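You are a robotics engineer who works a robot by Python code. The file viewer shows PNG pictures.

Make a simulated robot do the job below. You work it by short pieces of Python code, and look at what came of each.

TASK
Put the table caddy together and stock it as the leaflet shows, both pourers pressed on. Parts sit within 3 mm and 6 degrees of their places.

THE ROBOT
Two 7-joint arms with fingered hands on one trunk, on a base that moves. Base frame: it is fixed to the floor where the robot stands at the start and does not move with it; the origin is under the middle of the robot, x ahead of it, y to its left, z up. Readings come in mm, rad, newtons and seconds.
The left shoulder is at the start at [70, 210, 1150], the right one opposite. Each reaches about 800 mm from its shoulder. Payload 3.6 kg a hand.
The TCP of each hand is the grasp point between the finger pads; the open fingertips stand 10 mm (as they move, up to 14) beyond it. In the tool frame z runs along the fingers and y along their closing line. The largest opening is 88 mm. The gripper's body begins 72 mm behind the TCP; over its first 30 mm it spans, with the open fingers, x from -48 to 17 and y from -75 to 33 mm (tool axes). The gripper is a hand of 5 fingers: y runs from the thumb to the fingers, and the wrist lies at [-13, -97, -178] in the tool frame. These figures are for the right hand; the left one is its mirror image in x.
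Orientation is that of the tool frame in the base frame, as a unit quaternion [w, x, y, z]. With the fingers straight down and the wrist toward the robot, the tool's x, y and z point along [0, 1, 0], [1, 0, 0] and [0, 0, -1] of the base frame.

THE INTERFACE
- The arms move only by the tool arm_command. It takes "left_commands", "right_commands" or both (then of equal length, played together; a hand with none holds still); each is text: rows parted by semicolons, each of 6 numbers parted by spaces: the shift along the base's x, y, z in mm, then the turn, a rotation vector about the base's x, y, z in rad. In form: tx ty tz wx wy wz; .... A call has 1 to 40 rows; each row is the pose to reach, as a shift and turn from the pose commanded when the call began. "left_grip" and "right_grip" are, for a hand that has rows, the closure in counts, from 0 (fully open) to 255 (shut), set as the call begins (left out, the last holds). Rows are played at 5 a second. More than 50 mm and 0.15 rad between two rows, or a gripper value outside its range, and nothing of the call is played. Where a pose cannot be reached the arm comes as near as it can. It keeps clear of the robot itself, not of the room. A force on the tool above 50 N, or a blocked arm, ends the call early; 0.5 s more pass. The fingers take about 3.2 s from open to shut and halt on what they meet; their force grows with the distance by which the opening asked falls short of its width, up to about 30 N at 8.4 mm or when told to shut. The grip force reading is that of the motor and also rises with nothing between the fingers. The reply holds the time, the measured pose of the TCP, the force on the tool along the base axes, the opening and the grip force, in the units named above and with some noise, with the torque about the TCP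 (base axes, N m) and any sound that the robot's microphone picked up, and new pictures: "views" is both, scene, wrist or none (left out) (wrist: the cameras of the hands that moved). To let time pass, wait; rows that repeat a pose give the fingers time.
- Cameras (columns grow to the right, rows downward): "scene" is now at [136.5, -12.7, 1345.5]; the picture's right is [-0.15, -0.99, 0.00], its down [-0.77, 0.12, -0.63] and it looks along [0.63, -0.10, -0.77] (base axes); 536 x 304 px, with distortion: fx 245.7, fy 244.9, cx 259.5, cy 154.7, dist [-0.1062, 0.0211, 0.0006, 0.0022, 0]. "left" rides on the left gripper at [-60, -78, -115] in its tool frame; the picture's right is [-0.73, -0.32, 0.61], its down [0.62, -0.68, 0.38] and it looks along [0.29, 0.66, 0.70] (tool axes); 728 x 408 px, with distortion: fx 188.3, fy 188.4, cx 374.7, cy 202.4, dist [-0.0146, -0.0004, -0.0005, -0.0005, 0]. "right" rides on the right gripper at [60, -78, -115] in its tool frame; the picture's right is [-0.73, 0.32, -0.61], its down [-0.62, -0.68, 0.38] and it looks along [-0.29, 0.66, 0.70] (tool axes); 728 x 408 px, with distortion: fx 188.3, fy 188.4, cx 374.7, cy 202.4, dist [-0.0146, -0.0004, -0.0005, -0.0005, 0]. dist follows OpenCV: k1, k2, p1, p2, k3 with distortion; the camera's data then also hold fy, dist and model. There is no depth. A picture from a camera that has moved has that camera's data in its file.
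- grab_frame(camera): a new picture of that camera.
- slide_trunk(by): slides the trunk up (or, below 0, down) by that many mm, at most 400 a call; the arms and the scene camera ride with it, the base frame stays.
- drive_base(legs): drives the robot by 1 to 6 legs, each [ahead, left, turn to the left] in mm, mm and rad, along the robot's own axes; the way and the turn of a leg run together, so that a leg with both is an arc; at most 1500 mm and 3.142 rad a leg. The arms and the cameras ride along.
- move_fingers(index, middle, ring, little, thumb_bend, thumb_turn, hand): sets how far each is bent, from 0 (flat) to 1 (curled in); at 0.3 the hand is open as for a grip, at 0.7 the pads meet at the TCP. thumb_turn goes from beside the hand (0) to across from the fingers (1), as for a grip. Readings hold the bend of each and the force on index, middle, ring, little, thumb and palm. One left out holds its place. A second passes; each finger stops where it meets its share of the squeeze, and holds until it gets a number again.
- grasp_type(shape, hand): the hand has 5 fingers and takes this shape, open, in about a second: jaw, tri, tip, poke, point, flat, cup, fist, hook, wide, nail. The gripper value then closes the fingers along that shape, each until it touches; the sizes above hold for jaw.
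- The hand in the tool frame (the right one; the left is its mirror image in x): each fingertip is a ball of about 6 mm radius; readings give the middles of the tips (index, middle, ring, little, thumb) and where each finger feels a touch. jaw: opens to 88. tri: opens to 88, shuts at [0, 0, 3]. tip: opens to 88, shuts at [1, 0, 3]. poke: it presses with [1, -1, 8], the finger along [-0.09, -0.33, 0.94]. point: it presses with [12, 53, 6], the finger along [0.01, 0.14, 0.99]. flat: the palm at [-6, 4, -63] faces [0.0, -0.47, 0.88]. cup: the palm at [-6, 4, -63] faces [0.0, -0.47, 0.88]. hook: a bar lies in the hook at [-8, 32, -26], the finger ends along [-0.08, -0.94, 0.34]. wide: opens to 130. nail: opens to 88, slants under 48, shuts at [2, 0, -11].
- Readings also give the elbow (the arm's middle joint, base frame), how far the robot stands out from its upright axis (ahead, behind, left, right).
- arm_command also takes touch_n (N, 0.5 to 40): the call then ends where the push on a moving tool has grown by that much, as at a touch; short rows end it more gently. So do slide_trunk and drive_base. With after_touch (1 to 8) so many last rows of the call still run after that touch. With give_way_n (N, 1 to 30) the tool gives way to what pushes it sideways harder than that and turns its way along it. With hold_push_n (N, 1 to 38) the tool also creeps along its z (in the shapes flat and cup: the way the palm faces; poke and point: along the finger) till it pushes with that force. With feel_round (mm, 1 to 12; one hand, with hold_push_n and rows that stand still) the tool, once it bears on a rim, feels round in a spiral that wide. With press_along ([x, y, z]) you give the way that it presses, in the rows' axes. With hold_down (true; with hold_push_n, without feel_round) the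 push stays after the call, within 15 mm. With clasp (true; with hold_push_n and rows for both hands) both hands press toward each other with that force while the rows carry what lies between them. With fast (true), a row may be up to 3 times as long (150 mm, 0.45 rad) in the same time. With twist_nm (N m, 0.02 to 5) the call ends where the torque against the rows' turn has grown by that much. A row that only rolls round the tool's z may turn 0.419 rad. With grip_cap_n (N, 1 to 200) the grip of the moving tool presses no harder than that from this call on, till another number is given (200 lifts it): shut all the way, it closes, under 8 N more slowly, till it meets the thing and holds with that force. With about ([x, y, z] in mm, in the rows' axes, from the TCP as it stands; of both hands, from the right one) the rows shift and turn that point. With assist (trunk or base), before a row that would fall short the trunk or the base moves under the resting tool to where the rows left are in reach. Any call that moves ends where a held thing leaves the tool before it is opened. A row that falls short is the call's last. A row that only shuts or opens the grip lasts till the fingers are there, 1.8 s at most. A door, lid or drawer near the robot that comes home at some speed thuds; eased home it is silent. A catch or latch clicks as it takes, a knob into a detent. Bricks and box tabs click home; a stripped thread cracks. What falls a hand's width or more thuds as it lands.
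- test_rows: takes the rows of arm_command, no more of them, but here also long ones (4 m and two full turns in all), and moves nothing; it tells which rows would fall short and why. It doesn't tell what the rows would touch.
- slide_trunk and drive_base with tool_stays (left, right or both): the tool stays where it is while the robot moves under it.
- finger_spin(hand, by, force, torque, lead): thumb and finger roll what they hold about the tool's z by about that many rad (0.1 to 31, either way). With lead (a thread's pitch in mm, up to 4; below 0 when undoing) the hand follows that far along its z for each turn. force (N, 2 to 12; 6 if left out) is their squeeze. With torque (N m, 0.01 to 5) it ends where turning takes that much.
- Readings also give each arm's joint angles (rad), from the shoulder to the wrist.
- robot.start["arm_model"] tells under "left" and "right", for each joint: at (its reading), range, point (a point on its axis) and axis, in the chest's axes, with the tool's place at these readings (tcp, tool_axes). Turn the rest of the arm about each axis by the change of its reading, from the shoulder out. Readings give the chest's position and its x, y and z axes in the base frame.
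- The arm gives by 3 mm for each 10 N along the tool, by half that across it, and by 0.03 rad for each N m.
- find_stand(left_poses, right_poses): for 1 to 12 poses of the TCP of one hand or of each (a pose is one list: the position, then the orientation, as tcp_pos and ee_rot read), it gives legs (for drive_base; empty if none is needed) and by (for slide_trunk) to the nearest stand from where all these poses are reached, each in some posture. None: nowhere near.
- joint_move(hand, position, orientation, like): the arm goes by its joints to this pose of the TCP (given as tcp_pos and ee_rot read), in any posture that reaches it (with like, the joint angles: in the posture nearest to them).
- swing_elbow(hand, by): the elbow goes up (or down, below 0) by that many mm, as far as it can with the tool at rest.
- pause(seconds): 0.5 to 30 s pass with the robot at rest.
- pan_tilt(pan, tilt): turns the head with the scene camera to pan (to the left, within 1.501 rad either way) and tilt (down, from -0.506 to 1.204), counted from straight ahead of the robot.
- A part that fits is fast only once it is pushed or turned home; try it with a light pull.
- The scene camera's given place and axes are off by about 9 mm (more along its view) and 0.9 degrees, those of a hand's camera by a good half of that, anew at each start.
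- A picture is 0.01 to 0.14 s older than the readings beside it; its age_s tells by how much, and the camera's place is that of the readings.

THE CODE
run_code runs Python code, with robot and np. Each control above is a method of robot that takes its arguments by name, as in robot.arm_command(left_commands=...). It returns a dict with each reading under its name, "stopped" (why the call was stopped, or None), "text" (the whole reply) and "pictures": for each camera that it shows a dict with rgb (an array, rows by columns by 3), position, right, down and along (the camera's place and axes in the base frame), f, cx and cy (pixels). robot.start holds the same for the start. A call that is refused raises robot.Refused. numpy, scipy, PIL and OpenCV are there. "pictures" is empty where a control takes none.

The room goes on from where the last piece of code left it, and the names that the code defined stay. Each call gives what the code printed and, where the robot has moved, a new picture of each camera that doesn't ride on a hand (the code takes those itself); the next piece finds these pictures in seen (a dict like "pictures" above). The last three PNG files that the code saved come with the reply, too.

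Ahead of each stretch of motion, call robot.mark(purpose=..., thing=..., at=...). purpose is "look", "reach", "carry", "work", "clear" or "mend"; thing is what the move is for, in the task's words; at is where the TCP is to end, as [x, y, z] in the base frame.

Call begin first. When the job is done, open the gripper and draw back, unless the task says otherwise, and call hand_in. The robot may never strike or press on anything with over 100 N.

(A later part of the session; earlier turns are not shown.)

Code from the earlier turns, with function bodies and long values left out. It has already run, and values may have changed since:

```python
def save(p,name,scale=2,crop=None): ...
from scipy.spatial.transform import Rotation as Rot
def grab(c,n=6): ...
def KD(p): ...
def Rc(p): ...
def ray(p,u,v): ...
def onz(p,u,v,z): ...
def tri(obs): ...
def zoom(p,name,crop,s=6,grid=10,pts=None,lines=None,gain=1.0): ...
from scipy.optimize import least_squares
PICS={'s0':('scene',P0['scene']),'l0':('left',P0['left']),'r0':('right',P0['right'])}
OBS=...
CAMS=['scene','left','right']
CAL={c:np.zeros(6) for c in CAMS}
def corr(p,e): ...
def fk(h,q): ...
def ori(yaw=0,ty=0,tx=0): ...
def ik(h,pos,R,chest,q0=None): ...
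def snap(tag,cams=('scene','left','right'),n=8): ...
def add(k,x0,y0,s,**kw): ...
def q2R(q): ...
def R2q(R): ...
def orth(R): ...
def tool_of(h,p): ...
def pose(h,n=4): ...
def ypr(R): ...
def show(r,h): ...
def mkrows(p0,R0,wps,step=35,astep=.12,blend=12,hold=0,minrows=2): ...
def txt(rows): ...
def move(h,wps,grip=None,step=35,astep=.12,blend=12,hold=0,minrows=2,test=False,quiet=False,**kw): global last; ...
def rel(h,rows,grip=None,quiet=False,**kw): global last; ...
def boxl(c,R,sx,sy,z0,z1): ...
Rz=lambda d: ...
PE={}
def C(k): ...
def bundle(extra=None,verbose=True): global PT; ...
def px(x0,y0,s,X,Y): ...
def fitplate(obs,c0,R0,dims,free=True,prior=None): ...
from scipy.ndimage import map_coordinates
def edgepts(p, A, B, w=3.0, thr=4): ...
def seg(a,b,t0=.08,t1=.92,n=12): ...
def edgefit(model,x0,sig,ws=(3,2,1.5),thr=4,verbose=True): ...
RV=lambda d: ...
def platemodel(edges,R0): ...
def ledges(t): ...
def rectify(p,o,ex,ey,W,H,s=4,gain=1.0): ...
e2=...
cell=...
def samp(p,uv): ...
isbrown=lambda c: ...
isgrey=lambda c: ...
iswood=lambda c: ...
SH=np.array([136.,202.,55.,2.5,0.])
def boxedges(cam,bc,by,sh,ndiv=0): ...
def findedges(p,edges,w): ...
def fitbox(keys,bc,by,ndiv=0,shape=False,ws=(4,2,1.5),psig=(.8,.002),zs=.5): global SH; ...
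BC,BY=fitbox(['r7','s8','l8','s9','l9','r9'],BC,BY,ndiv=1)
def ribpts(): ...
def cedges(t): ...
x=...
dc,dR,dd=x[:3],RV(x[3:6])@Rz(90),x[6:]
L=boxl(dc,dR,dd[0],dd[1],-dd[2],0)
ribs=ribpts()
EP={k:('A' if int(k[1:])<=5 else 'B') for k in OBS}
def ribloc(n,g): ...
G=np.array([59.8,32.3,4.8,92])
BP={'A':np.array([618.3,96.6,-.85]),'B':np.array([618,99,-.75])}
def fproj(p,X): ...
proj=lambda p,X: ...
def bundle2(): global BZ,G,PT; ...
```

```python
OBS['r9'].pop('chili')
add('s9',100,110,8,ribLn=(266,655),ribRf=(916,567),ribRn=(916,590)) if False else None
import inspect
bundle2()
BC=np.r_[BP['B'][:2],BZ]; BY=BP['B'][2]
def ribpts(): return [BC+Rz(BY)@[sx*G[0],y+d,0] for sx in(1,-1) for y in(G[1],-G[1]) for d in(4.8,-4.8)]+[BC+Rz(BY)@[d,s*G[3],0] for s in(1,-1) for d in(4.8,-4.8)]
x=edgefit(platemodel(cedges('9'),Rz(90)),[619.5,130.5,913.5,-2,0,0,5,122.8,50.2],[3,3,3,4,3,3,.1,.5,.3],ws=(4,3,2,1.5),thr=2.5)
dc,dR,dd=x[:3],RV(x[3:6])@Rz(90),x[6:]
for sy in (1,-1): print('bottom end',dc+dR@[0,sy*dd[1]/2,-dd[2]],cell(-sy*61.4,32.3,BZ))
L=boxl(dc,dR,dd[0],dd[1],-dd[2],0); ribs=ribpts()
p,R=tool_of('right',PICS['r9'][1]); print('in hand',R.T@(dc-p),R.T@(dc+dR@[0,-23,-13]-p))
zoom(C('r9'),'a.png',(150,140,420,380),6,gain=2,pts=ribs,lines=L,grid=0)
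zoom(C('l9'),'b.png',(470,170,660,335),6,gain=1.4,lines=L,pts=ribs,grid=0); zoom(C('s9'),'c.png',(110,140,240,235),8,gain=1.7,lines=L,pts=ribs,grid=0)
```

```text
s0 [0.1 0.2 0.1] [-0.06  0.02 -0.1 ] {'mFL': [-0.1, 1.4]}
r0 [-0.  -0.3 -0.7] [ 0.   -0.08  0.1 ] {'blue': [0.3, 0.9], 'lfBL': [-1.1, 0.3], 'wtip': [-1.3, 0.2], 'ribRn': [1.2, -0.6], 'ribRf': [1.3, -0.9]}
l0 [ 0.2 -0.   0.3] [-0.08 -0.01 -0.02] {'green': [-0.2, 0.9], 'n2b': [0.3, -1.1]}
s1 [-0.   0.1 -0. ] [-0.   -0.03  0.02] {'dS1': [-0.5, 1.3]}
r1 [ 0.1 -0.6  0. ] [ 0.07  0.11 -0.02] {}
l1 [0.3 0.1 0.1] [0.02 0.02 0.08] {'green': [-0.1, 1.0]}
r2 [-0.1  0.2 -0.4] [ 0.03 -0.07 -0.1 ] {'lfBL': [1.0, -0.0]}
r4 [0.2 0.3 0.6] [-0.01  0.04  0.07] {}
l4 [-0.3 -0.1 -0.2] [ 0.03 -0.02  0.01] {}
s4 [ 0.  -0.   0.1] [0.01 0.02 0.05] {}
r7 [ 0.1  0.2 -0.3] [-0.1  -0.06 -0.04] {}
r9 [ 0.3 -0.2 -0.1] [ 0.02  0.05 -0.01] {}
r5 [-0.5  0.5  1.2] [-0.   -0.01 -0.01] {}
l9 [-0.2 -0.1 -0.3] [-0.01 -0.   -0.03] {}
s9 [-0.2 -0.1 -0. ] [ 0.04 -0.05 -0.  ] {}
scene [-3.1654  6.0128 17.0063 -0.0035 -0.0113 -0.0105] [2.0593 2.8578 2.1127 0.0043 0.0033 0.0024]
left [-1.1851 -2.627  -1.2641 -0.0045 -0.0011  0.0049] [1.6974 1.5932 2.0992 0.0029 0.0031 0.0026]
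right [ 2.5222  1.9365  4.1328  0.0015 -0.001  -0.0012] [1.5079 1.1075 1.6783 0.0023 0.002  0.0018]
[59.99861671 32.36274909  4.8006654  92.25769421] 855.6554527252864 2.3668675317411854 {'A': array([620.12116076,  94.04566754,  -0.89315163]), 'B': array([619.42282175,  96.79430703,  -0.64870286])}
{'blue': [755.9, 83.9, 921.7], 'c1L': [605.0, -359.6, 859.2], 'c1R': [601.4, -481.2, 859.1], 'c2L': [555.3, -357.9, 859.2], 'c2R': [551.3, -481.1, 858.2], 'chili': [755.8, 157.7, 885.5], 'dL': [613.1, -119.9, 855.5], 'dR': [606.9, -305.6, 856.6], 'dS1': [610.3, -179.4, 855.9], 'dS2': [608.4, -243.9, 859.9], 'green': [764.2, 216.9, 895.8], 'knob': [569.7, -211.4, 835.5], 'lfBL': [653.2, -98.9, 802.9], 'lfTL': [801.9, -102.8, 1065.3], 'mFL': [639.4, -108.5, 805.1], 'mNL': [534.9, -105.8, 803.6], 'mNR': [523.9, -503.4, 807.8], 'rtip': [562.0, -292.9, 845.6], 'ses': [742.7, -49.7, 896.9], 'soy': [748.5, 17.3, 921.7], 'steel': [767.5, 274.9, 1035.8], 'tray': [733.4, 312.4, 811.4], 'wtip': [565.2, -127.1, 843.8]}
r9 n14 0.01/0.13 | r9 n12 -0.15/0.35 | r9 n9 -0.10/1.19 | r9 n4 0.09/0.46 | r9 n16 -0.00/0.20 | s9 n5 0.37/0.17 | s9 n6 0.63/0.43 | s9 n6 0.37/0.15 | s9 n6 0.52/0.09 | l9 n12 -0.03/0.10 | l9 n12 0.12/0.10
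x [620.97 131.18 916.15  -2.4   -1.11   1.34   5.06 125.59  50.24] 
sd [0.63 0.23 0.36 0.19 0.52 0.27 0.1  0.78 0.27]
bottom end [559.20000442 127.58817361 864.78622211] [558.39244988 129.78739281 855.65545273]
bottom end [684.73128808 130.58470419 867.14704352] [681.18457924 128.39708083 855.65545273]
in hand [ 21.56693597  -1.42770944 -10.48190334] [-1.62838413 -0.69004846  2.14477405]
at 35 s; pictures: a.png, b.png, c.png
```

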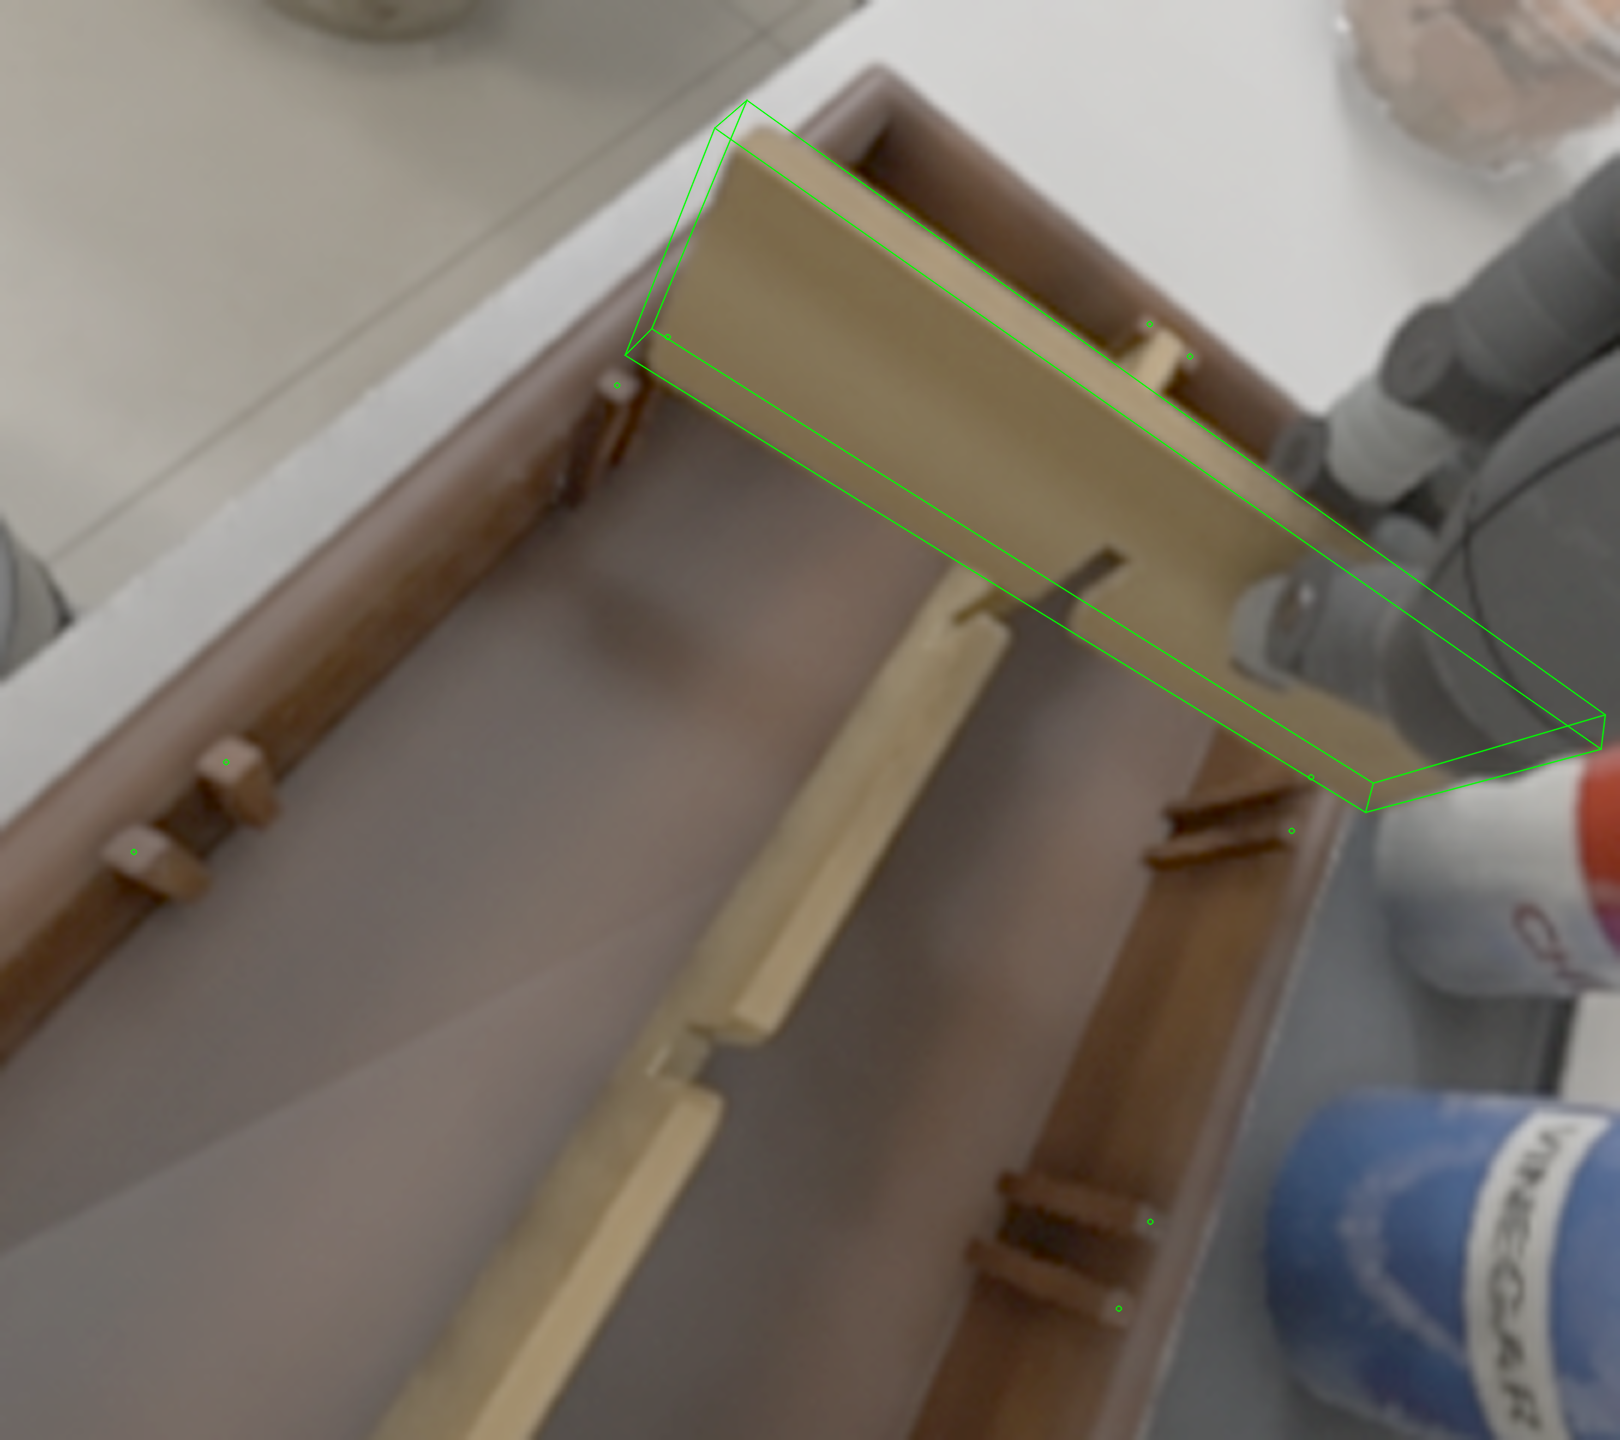

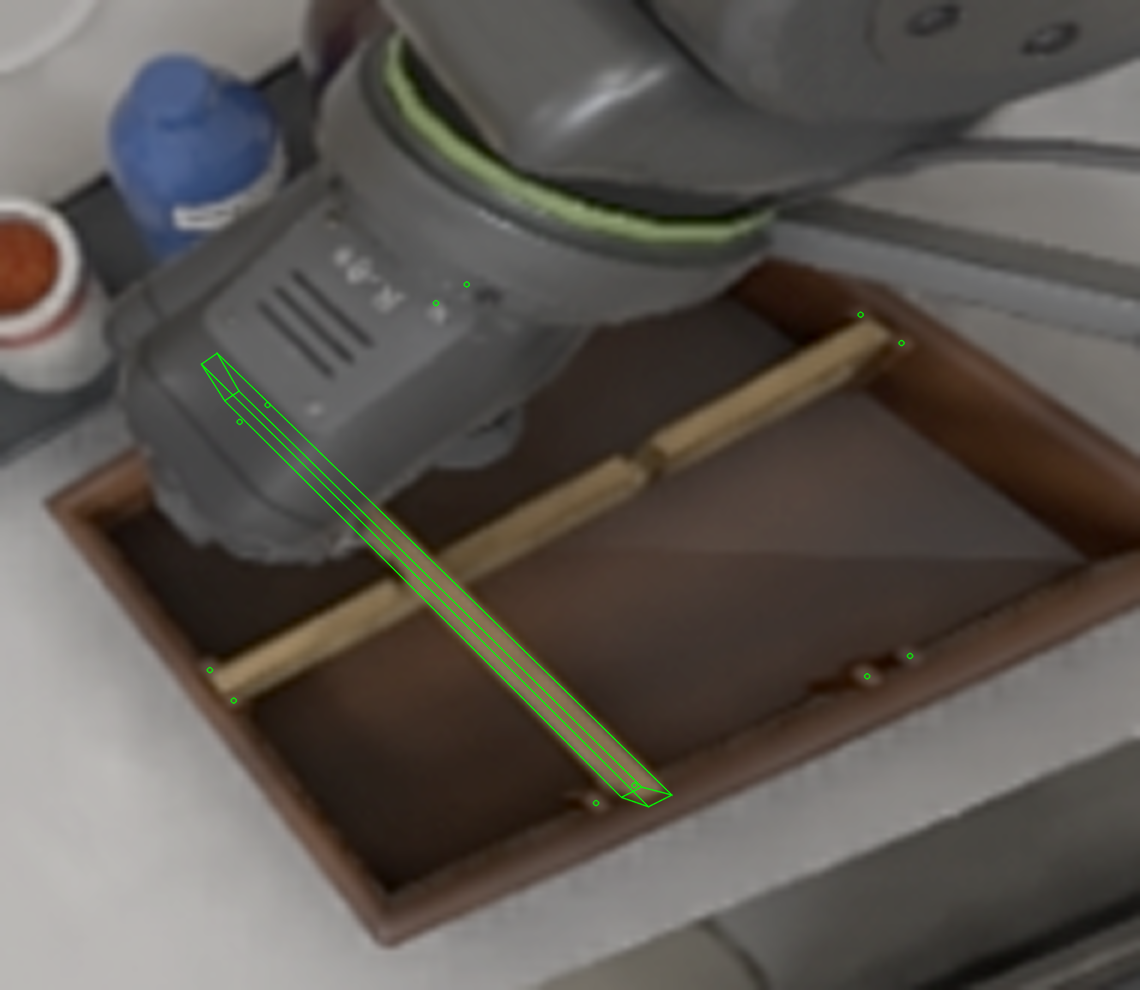

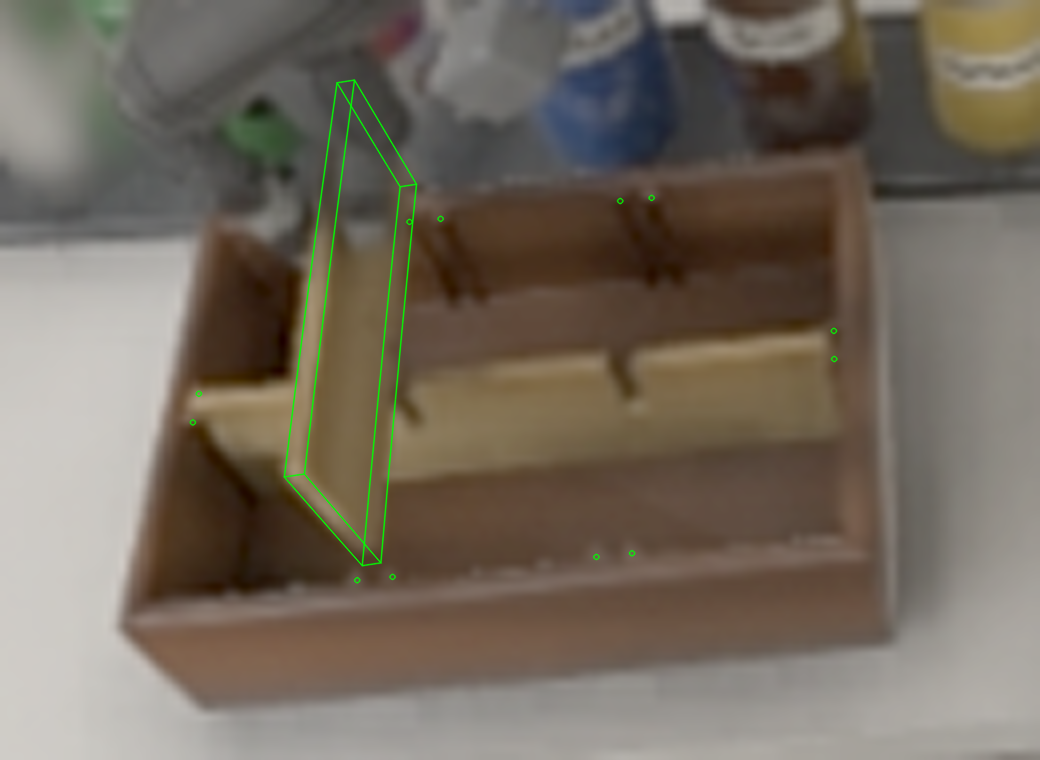

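```python
ob=[('r9',(1,1,0),px(150,140,6,768,120)),('r9',(-1,1,0),px(150,140,6,735,147)),('r9',(-1,1,-1),px(150,140,6,645,367)),('r9',(-1,-1,-1),px(150,140,6,1362,811)),('r9',(-1,0,-.5),px(150,140,6,1118,552)),
('l9',(-1,1,0),px(470,170,6,665,789)),('l9',(1,1,0),px(470,170,6,641,802)),('s9',(1,1,0),px(110,140,8,283,470)),('s9',(-1,1,-1),px(110,140,8,381,551))]
dc,dR,dd=fitplate(ob,[622,131,916],Rz(90),[5,122.8,50.2])
x=edgefit(platemodel(cedges('9'),Rz(90)),list(dc)+list(np.degrees(Rot.from_matrix(dR@Rz(-90)).as_rotvec()))+[5,122.8,50.2],[3,3,3,4,3,3,.1,.5,.3],ws=(2,1.5,1.5),thr=2.5)
dc,dR,dd=x[:3],RV(x[3:6])@Rz(90),x[6:]
for sy in (1,-1): print('bottom end',dc+dR@[0,sy*dd[1]/2,-dd[2]],cell(-sy*61.4,32.3,BZ))
L=boxl(dc,dR,dd[0],dd[1],-dd[2],0)
zoom(C('r9'),'a.png',(230,140,420,300),6,gain=2,pts=ribs,lines=L,grid=0)
```

```text
top centre [620.06 130.85 916.3 ] rot [-3.16 -2.2   0.78] dims [  5.1 119.8  48.4] 
 res [-0.7 -0.5 -0.4 -0.4  0.   0.  -0.1 -0.2  0.3  0.5 -0.8 -0.5 -0.7 -0.8  0.3  0.2  0.  -0.   0.1 -0.6 -0.4] 
 sd [0.434 0.359 0.5   0.011 0.006 0.005 0.222 0.844 0.899]
r9 n14 -0.03/0.09 | r9 n12 -0.09/0.31 | r9 n11 0.15/0.86 | r9 n4 -0.06/0.29 | r9 n16 0.01/0.13 | s9 n5 0.35/0.16 | s9 n6 0.69/0.35 | s9 n6 -0.17/0.12 | s9 n6 0.53/0.09 | l9 n12 -0.11/0.05 | l9 n12 0.03/0.05
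x [621.23 131.02 916.46  -2.32  -1.91   0.93   5.09 122.85  50.33] 
sd [0.3  0.15 0.24 0.19 0.28 0.15 0.12 0.38 0.29]
bottom end [561.54703295 127.95508168 864.17380556] [558.39244988 129.78739281 855.65545273]
bottom end [684.30772137 130.03605386 868.22556827] [681.18457924 128.39708083 855.65545273]
at 35 s; pictures: a.png
```

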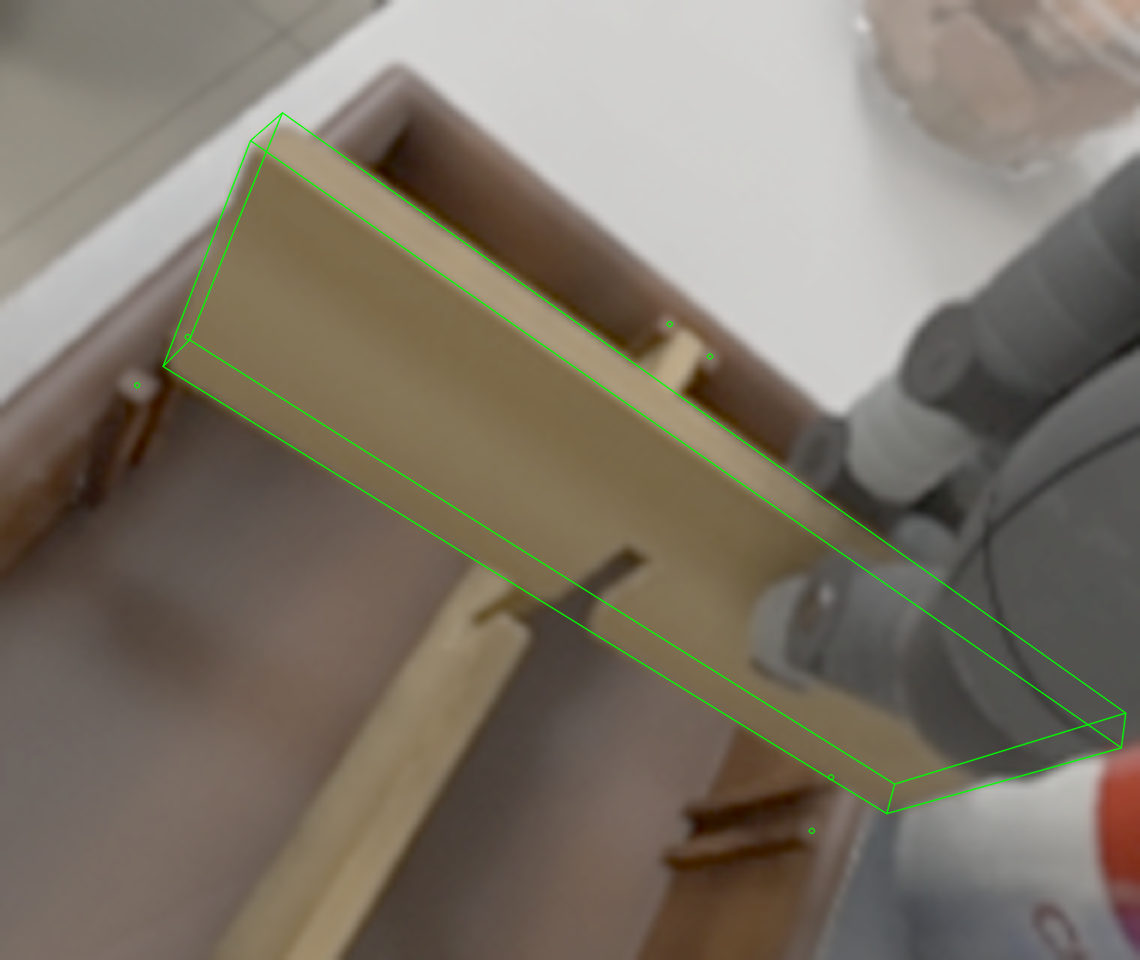

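```python
def square(h,key,bot,Rnow,tgt,Rt,go=True):
    p,R=tool_of(h,PICS[key][1]); dRot=Rt@Rnow.T
    pn=tgt+dRot@(p-bot); sh=pn-p; w=Rot.from_matrix(dRot).as_rotvec(); print('shift',sh.round(2),np.degrees(w).round(2))
    if go: rel(h,[np.r_[sh*[.6,.6,.45],w*.6],np.r_[sh,w]],quiet=True)
    return sh,w
tgt=cell(0,32.35,BZ+2.5)
square('right','r9',dc+dR@[0,0,-dd[2]],dR,tgt,Rz(90+BY))
snap('10')
x=edgefit(platemodel(cedges('10'),Rz(90)),list(tgt+[0,0,50.2])+[0,0,BY,5,122.8,50.2],[3,3,3,3,3,3,.1,.3,.3],ws=(2,1.5,1.5),thr=2.5)
dc,dR,dd=x[:3],RV(x[3:6])@Rz(90),x[6:]
for sy in (1,-1): print('bottom end',dc+dR@[0,sy*dd[1]/2,-dd[2]],cell(-sy*61.4,32.3,BZ))
L=boxl(dc,dR,dd[0],dd[1],-dd[2],0)
zoom(C('r10'),'a.png',(150,140,420,380),6,gain=2,pts=ribs,lines=L,grid=0)
zoom(C('l10'),'b.png',(470,170,660,335),6,gain=1.4,lines=L,pts=ribs,grid=0)
```

```text
shift [-1.79 -2.01 -8.64] [ 2.33  1.9  -1.58]
r10 n14 -0.04/0.20 | r10 n12 -0.18/0.21 | r10 n10 -0.01/0.51 | r10 n4 0.21/0.17 | r10 n16 0.04/0.20 | s10 n5 0.25/0.40 | s10 n5 0.85/0.42 | s10 n6 0.06/0.04 | s10 n6 0.29/0.15 | l10 n12 -0.03/0.11 | l10 n12 0.13/0.04
x [619.15 128.16 907.14  -0.67  -0.16  -0.7    5.19 123.32  50.41] 
sd [0.34 0.16 0.27 0.2  0.28 0.17 0.17 0.5  0.36]
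bottom end [557.63699959 128.32619429 856.55753268] [558.39244988 129.78739281 855.65545273]
bottom end [680.94942297 126.82682105 856.91492969] [681.18457924 128.39708083 855.65545273]
at 36 s; pictures: scene, a.png, b.png
```

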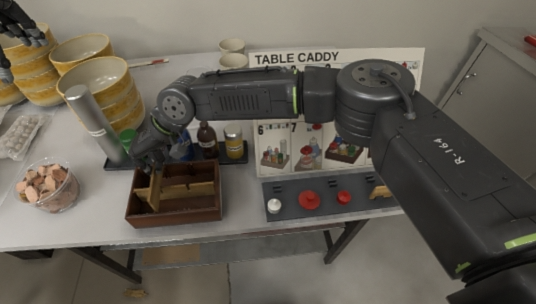

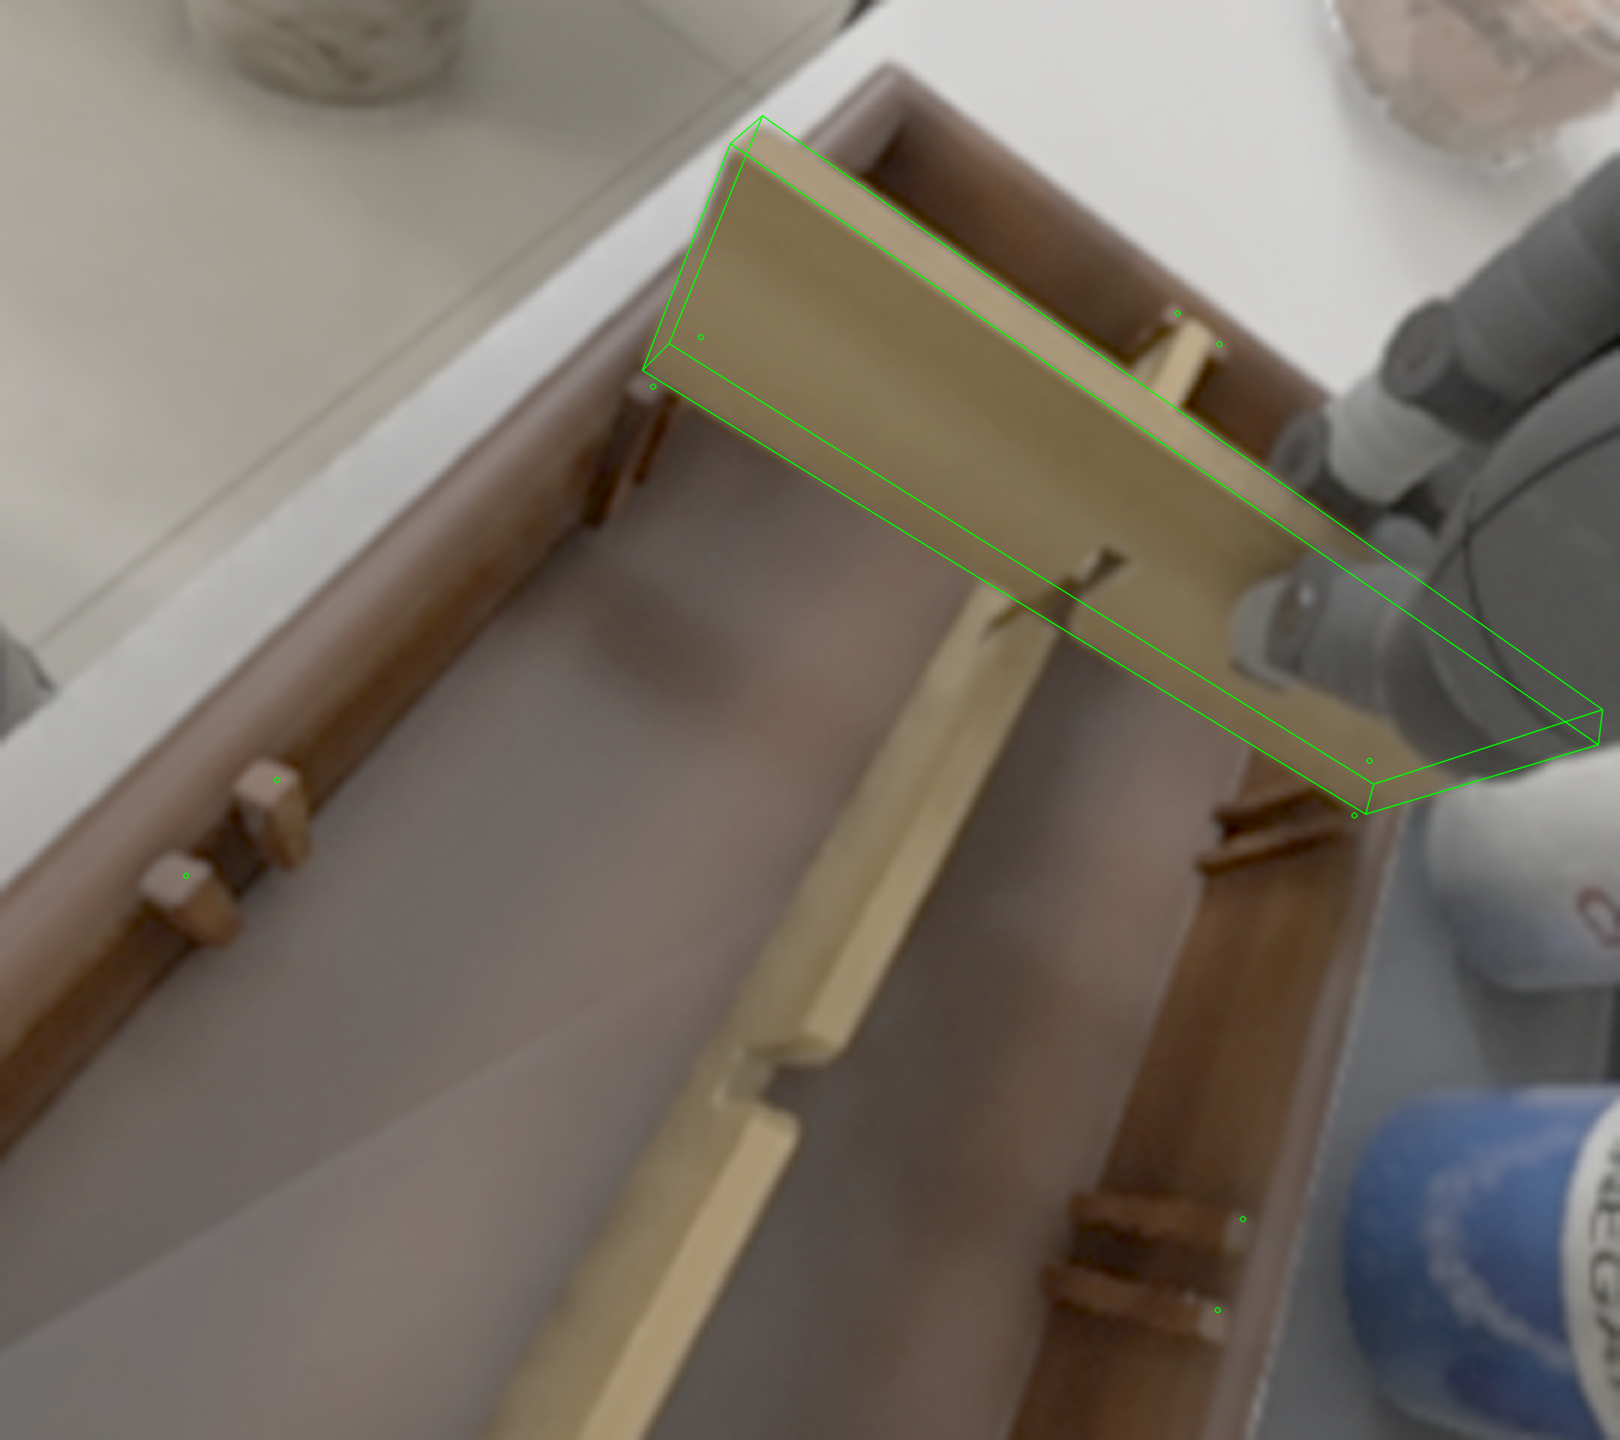

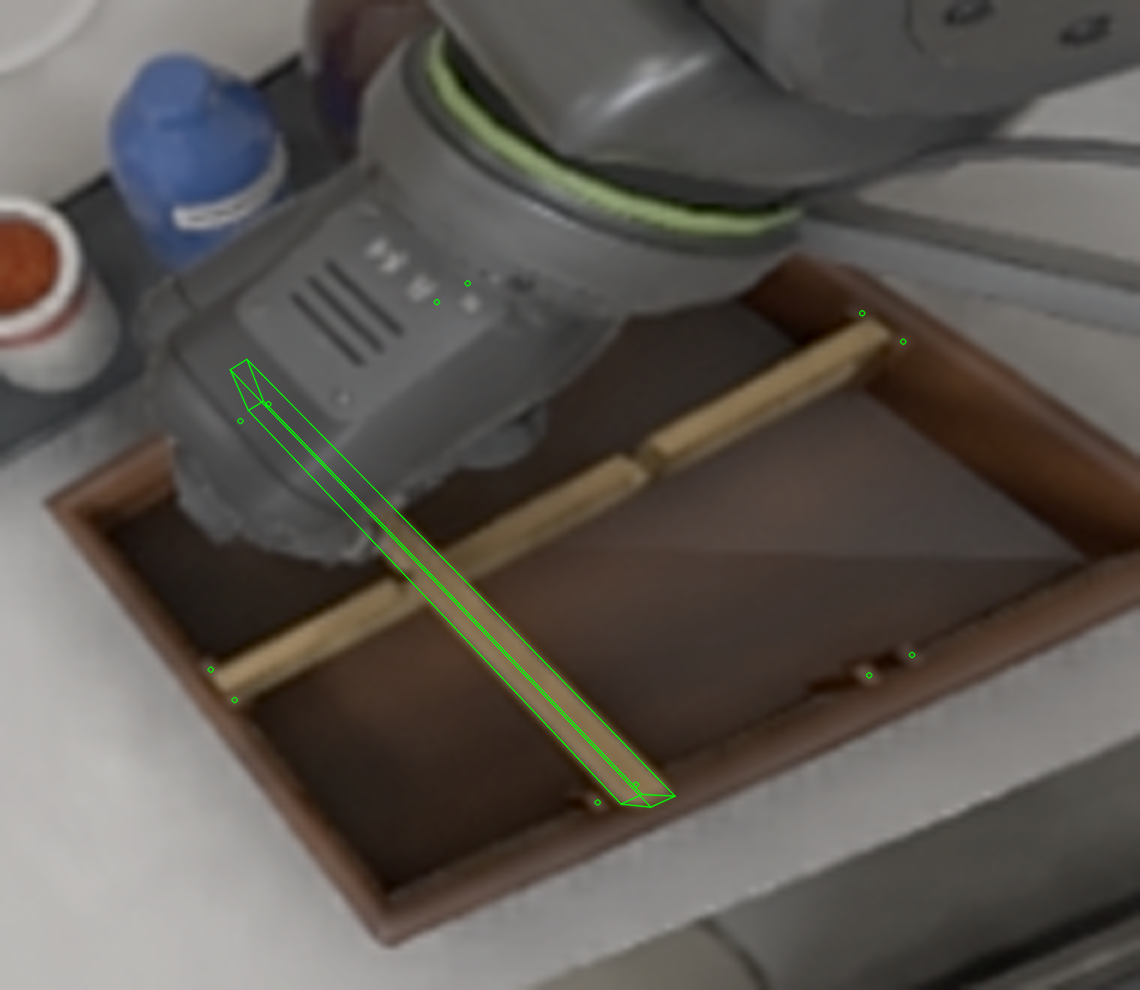

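```python
def register(k,ep='B'):
    EP[k]=ep; base=corr(PICS[k][1],CAL[PICS[k][0]]); ns=[n for n in OBS[k] if ribloc(n,G) is not None]; sp=np.array([.9,.9,.9,.002,.002,.002])
    X=[BC+Rz(BY)@ribloc(n,G) for n in ns]; uv=np.array([OBS[k][n] for n in ns])
    s=least_squares(lambda e:np.r_[((proj(corr(base,e),X)-uv)/.35).ravel(),e/sp],np.zeros(6),x_scale=sp); PE[k]=s.x; print(k,s.x[:3].round(2),np.degrees(s.x[3:]).round(2),'maxres',(np.abs(s.fun[:-6]).max()*.35).round(2))
add('r10',150,140,6,n1b=(648,390),n2a=(267,785),n2b=(175,881),f2a=(1236,1228),f2b=(1211,1320),ribLn=(1173,314),ribLf=(1215,349)); register('r10')
OBS['l10']=dict(OBS['l9']); register('l10')
x=edgefit(platemodel(cedges('10'),Rz(90)),list(tgt+[0,0,50.2])+[0,0,BY,5,122.8,50.2],[3,3,3,3,3,3,.1,.3,.3],ws=(2,1.5,1.5),thr=2.5)
dc,dR,dd=x[:3],RV(x[3:6])@Rz(90),x[6:]
e=cell(0,32.35,BZ)-(dc+dR@[0,0,-dd[2]]); print(e)
if np.abs(e[:2]).max()<2:
    rel('right',[[e[0],e[1],-z] for z in (.3,2,4,7,11,16,21,26,31,36,41,45,48,51,53,55,57)],touch_n=6)
    snap('11')
    zoom(C('r11'),'a.png',(100,100,500,408),4,gain=2,grid=0)
    zoom(C('l11'),'b.png',(470,170,690,335),6,gain=1.4,grid=0)
```

```text
r10 [ 0.52 -0.4   0.4 ] [ 0.1  -0.   -0.09] maxres 0.42
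l10 [-0.17 -0.18 -0.33] [-0.02  0.01 -0.04] maxres 0.26
r10 n14 -0.01/0.19 | r10 n12 -0.19/0.21 | r10 n10 0.15/0.54 | r10 n4 0.06/0.11 | r10 n16 0.01/0.16 | s10 n4 -0.03/0.16 | s10 n6 0.80/0.59 | s10 n6 -0.20/0.05 | s10 n6 0.01/0.24 | l10 n12 -0.06/0.07 | l10 n12 0.02/0.04
x [619.4  128.15 908.56  -0.42   0.09  -0.41   5.06 122.85  50.32] 
sd [0.23 0.14 0.22 0.18 0.25 0.14 0.1  0.27 0.27]
[ 0.4776796   1.36069485 -2.59102412]
t 39.5 stopped: stopped in row 17 (right hand): the force on the tool changed by as much as was asked; the commanded pose now lies on the row's line, as far along as the tool got
   tcp_pos [641.6, 130.1, 846.5]
   wrist_force [0.8, -0.5, 1.3]
   torque [-0.01, 0.0, 0.0]
   grip_width 0.0
   finger_force 30.0
   finger forces [17.2, 12.9, 0.0, 0.1, 30.1, 0.1]
   fingertips [[7.0, 2.6, 3.9], [-7.9, 3.2, 3.7], [-20.2, -3.8, -54.3], [-30.9, -5.4, -59.1], [0.7, -7.9, 2.1]]
   joint angles [1.407, 0.009, -1.772, 1.225, 1.785, -0.684, -0.431]
   ypr [ 1.67 -2.24 86.64] chest [162.9, -47.6, 1150.9]
  >> right_touch: [[7.2, 0.0, 2.5], [-8.3, -0.1, 3.1], -, -, [0.2, -5.1, 1.9]]
  >> right joints allow a turn about the tool's z of: [0.175, -0.698]
  >> stopped in row 17 (right hand): the force on the tool changed by as much as was asked; the commanded pose now lies on the row's line, as far along as the tool got
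at 39 s; pictures: scene, a.png, b.png
```

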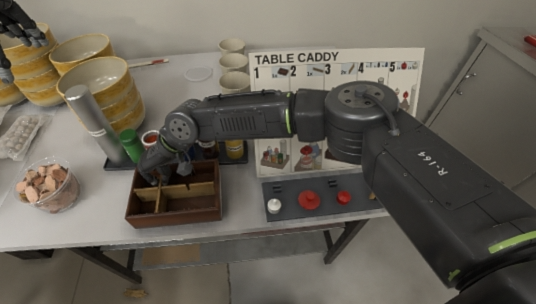

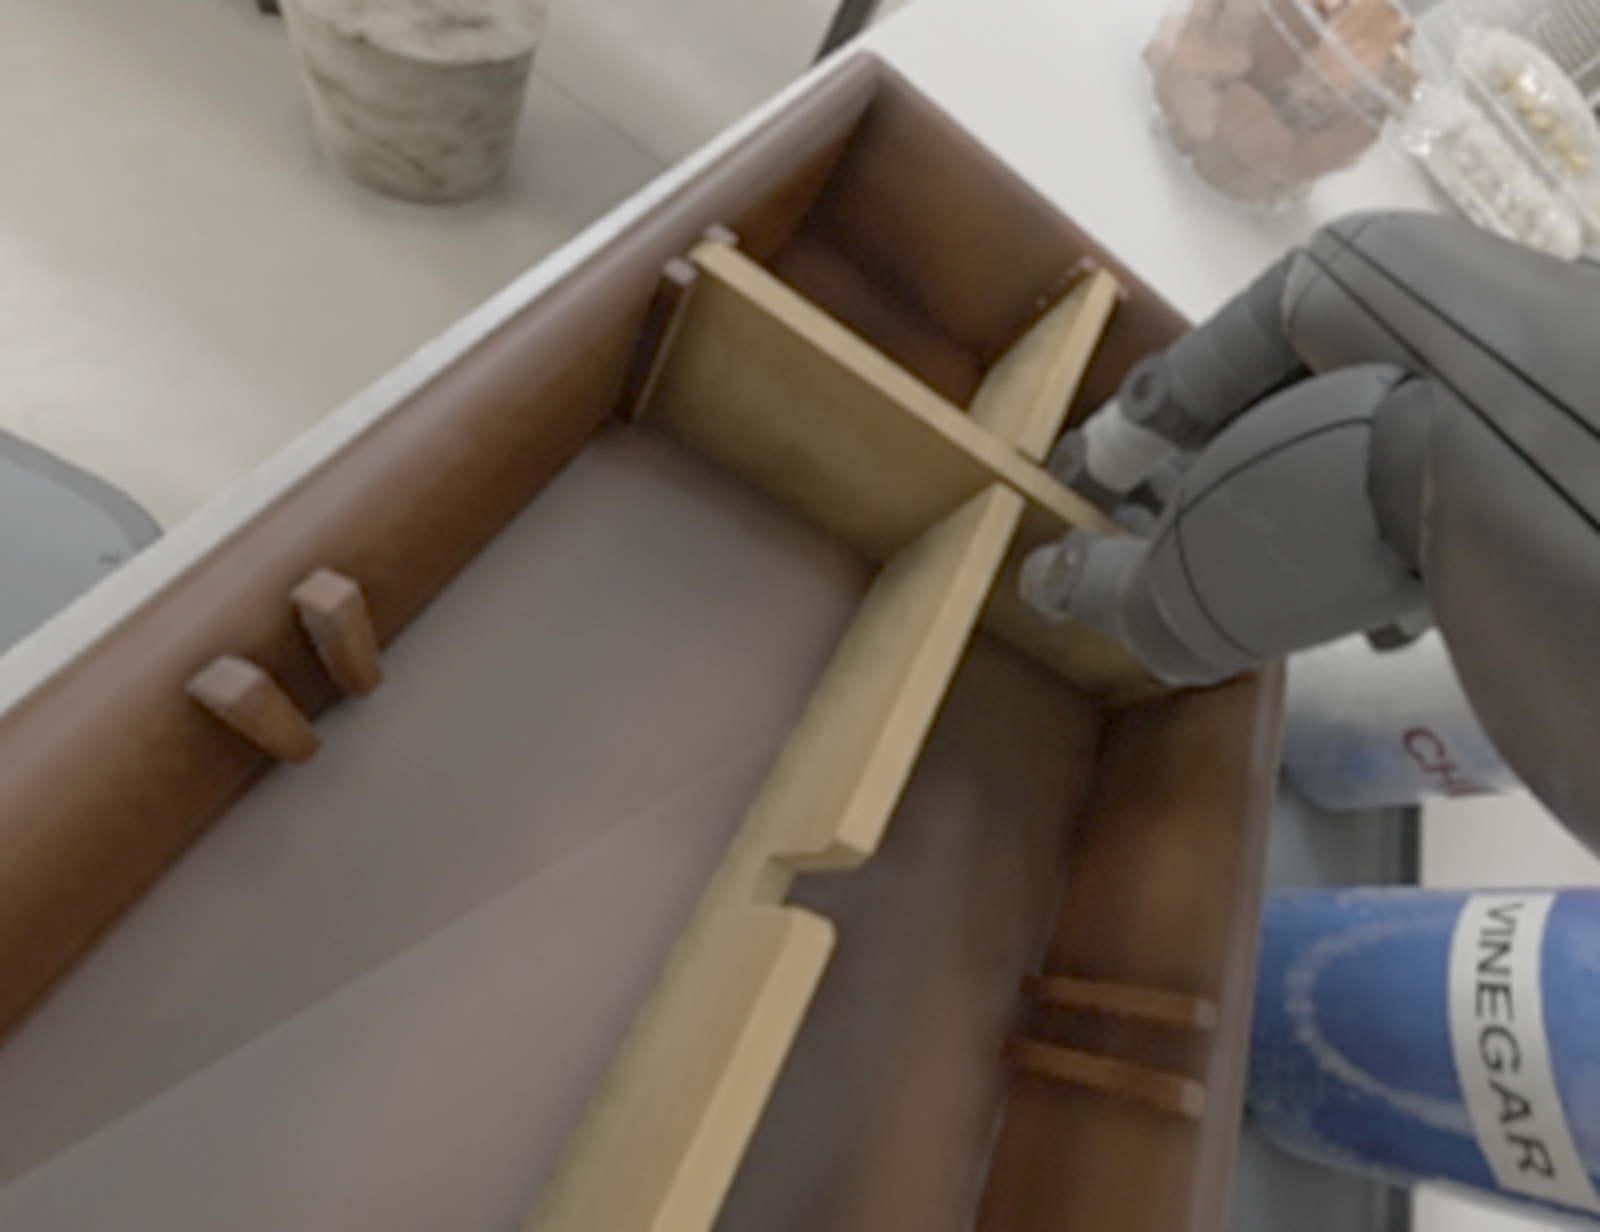

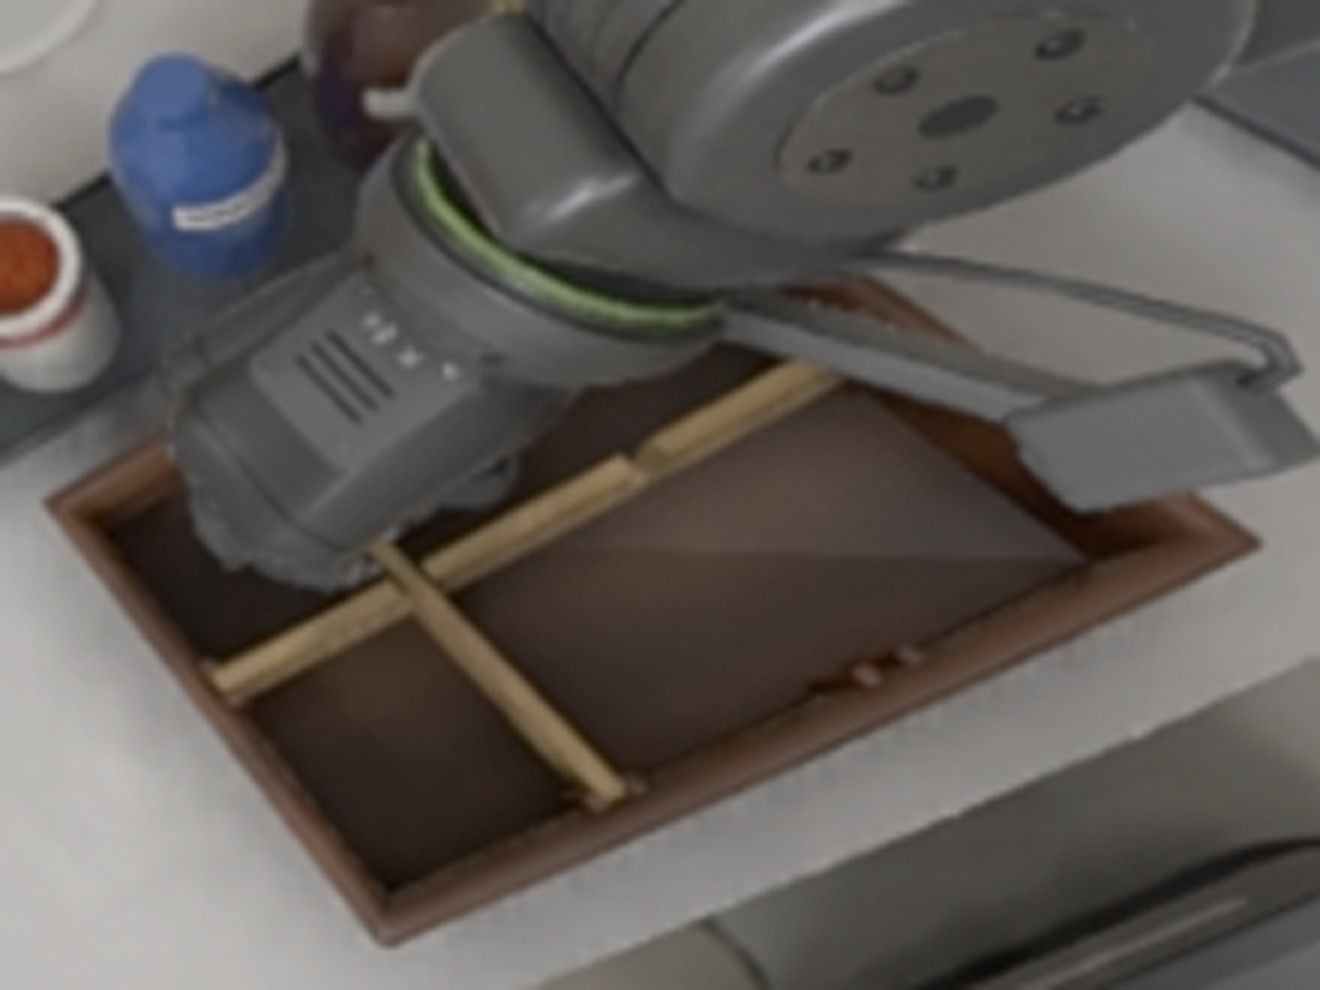

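```python
add('r11',100,100,4,n1b=(680,270),n2a=(325,591),n2b=(225,683),f2a=(1205,1014),f2b=(1191,1098),ribLn=(1087,264),ribLf=(1121,290)); register('r11')
x2=edgefit(platemodel(e2,np.eye(3)),[552.7,-422.7,857.5,0,0,-1.07,5,123,50],[3,3,3,.3,1,2,.1,1.5,.2])
robot.mark(purpose="clear",thing="first cross divider",at=[641,130,915])
rel('right',[[0,0,0]],grip=185,quiet=True); print(last['right_grip_width'])
g=np.array([x2[0]+.3,x2[1]-23,847.0])
robot.mark(purpose="reach",thing="second cross divider",at=list(g))
p,R=pose('right')
wps=[((p[0],p[1],920),R),((g[0],g[1]+25,920),ori(-1.5)),((g[0],g[1],895),ori(-1.5)),(g,ori(-1.5))]
move('right',wps,step=38,astep=.115,blend=14)
snap('12',('right','scene'))
zoom(C('r12'),'a.png',(180,100,480,360),4,gain=1.3,lines=boxl(x2[:3],Rz(-1.07),5,123,-50,0))
```

```text
r11 [0.03 0.65 1.47] [0.06 0.03 0.02] maxres 0.7
r8 n4 -0.03/0.04 | r8 n4 -0.03/0.05 | r8 n12 -0.04/0.09 | r8 n12 -0.03/0.15 | r8 n20 0.01/0.08 | r8 n3 0.14/0.05 | s8 n10 0.09/0.09 | s8 n5 -0.21/0.11
x [ 553.04 -422.56  857.57    0.01    0.17   -1.1     5.02  122.46   50.01] 
sd [0.17 0.38 0.79 0.21 0.17 0.08 0.09 0.84 0.2 ]
22.7
t 46.8 stopped: None
   tcp_pos [553.1, -447.1, 848.8]
   wrist_force [1.0, 0.5, -0.7]
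   torque [-0.02, 0.01, 0.02]
   grip_width 22.7
   finger_force 0.1
   finger forces [0.0, 0.0, 0.0, 0.1, 0.0, 0.1]
   fingertips [[7.0, 18.5, 3.7], [-6.3, 17.7, 2.6], [-21.1, -6.6, -47.5], [-31.6, -7.2, -52.1], [0.2, -18.8, 3.2]]
   joint angles [1.759, 1.745, -2.197, 2.201, 0.782, -0.724, 0.829]
   ypr [-0.08 -0.08 -1.46] chest [162.4, -49.2, 1150.9]
  >> right joints allow a turn about the tool's z of: [0.873, -2.443]
at 47 s; pictures: scene, a.png
```

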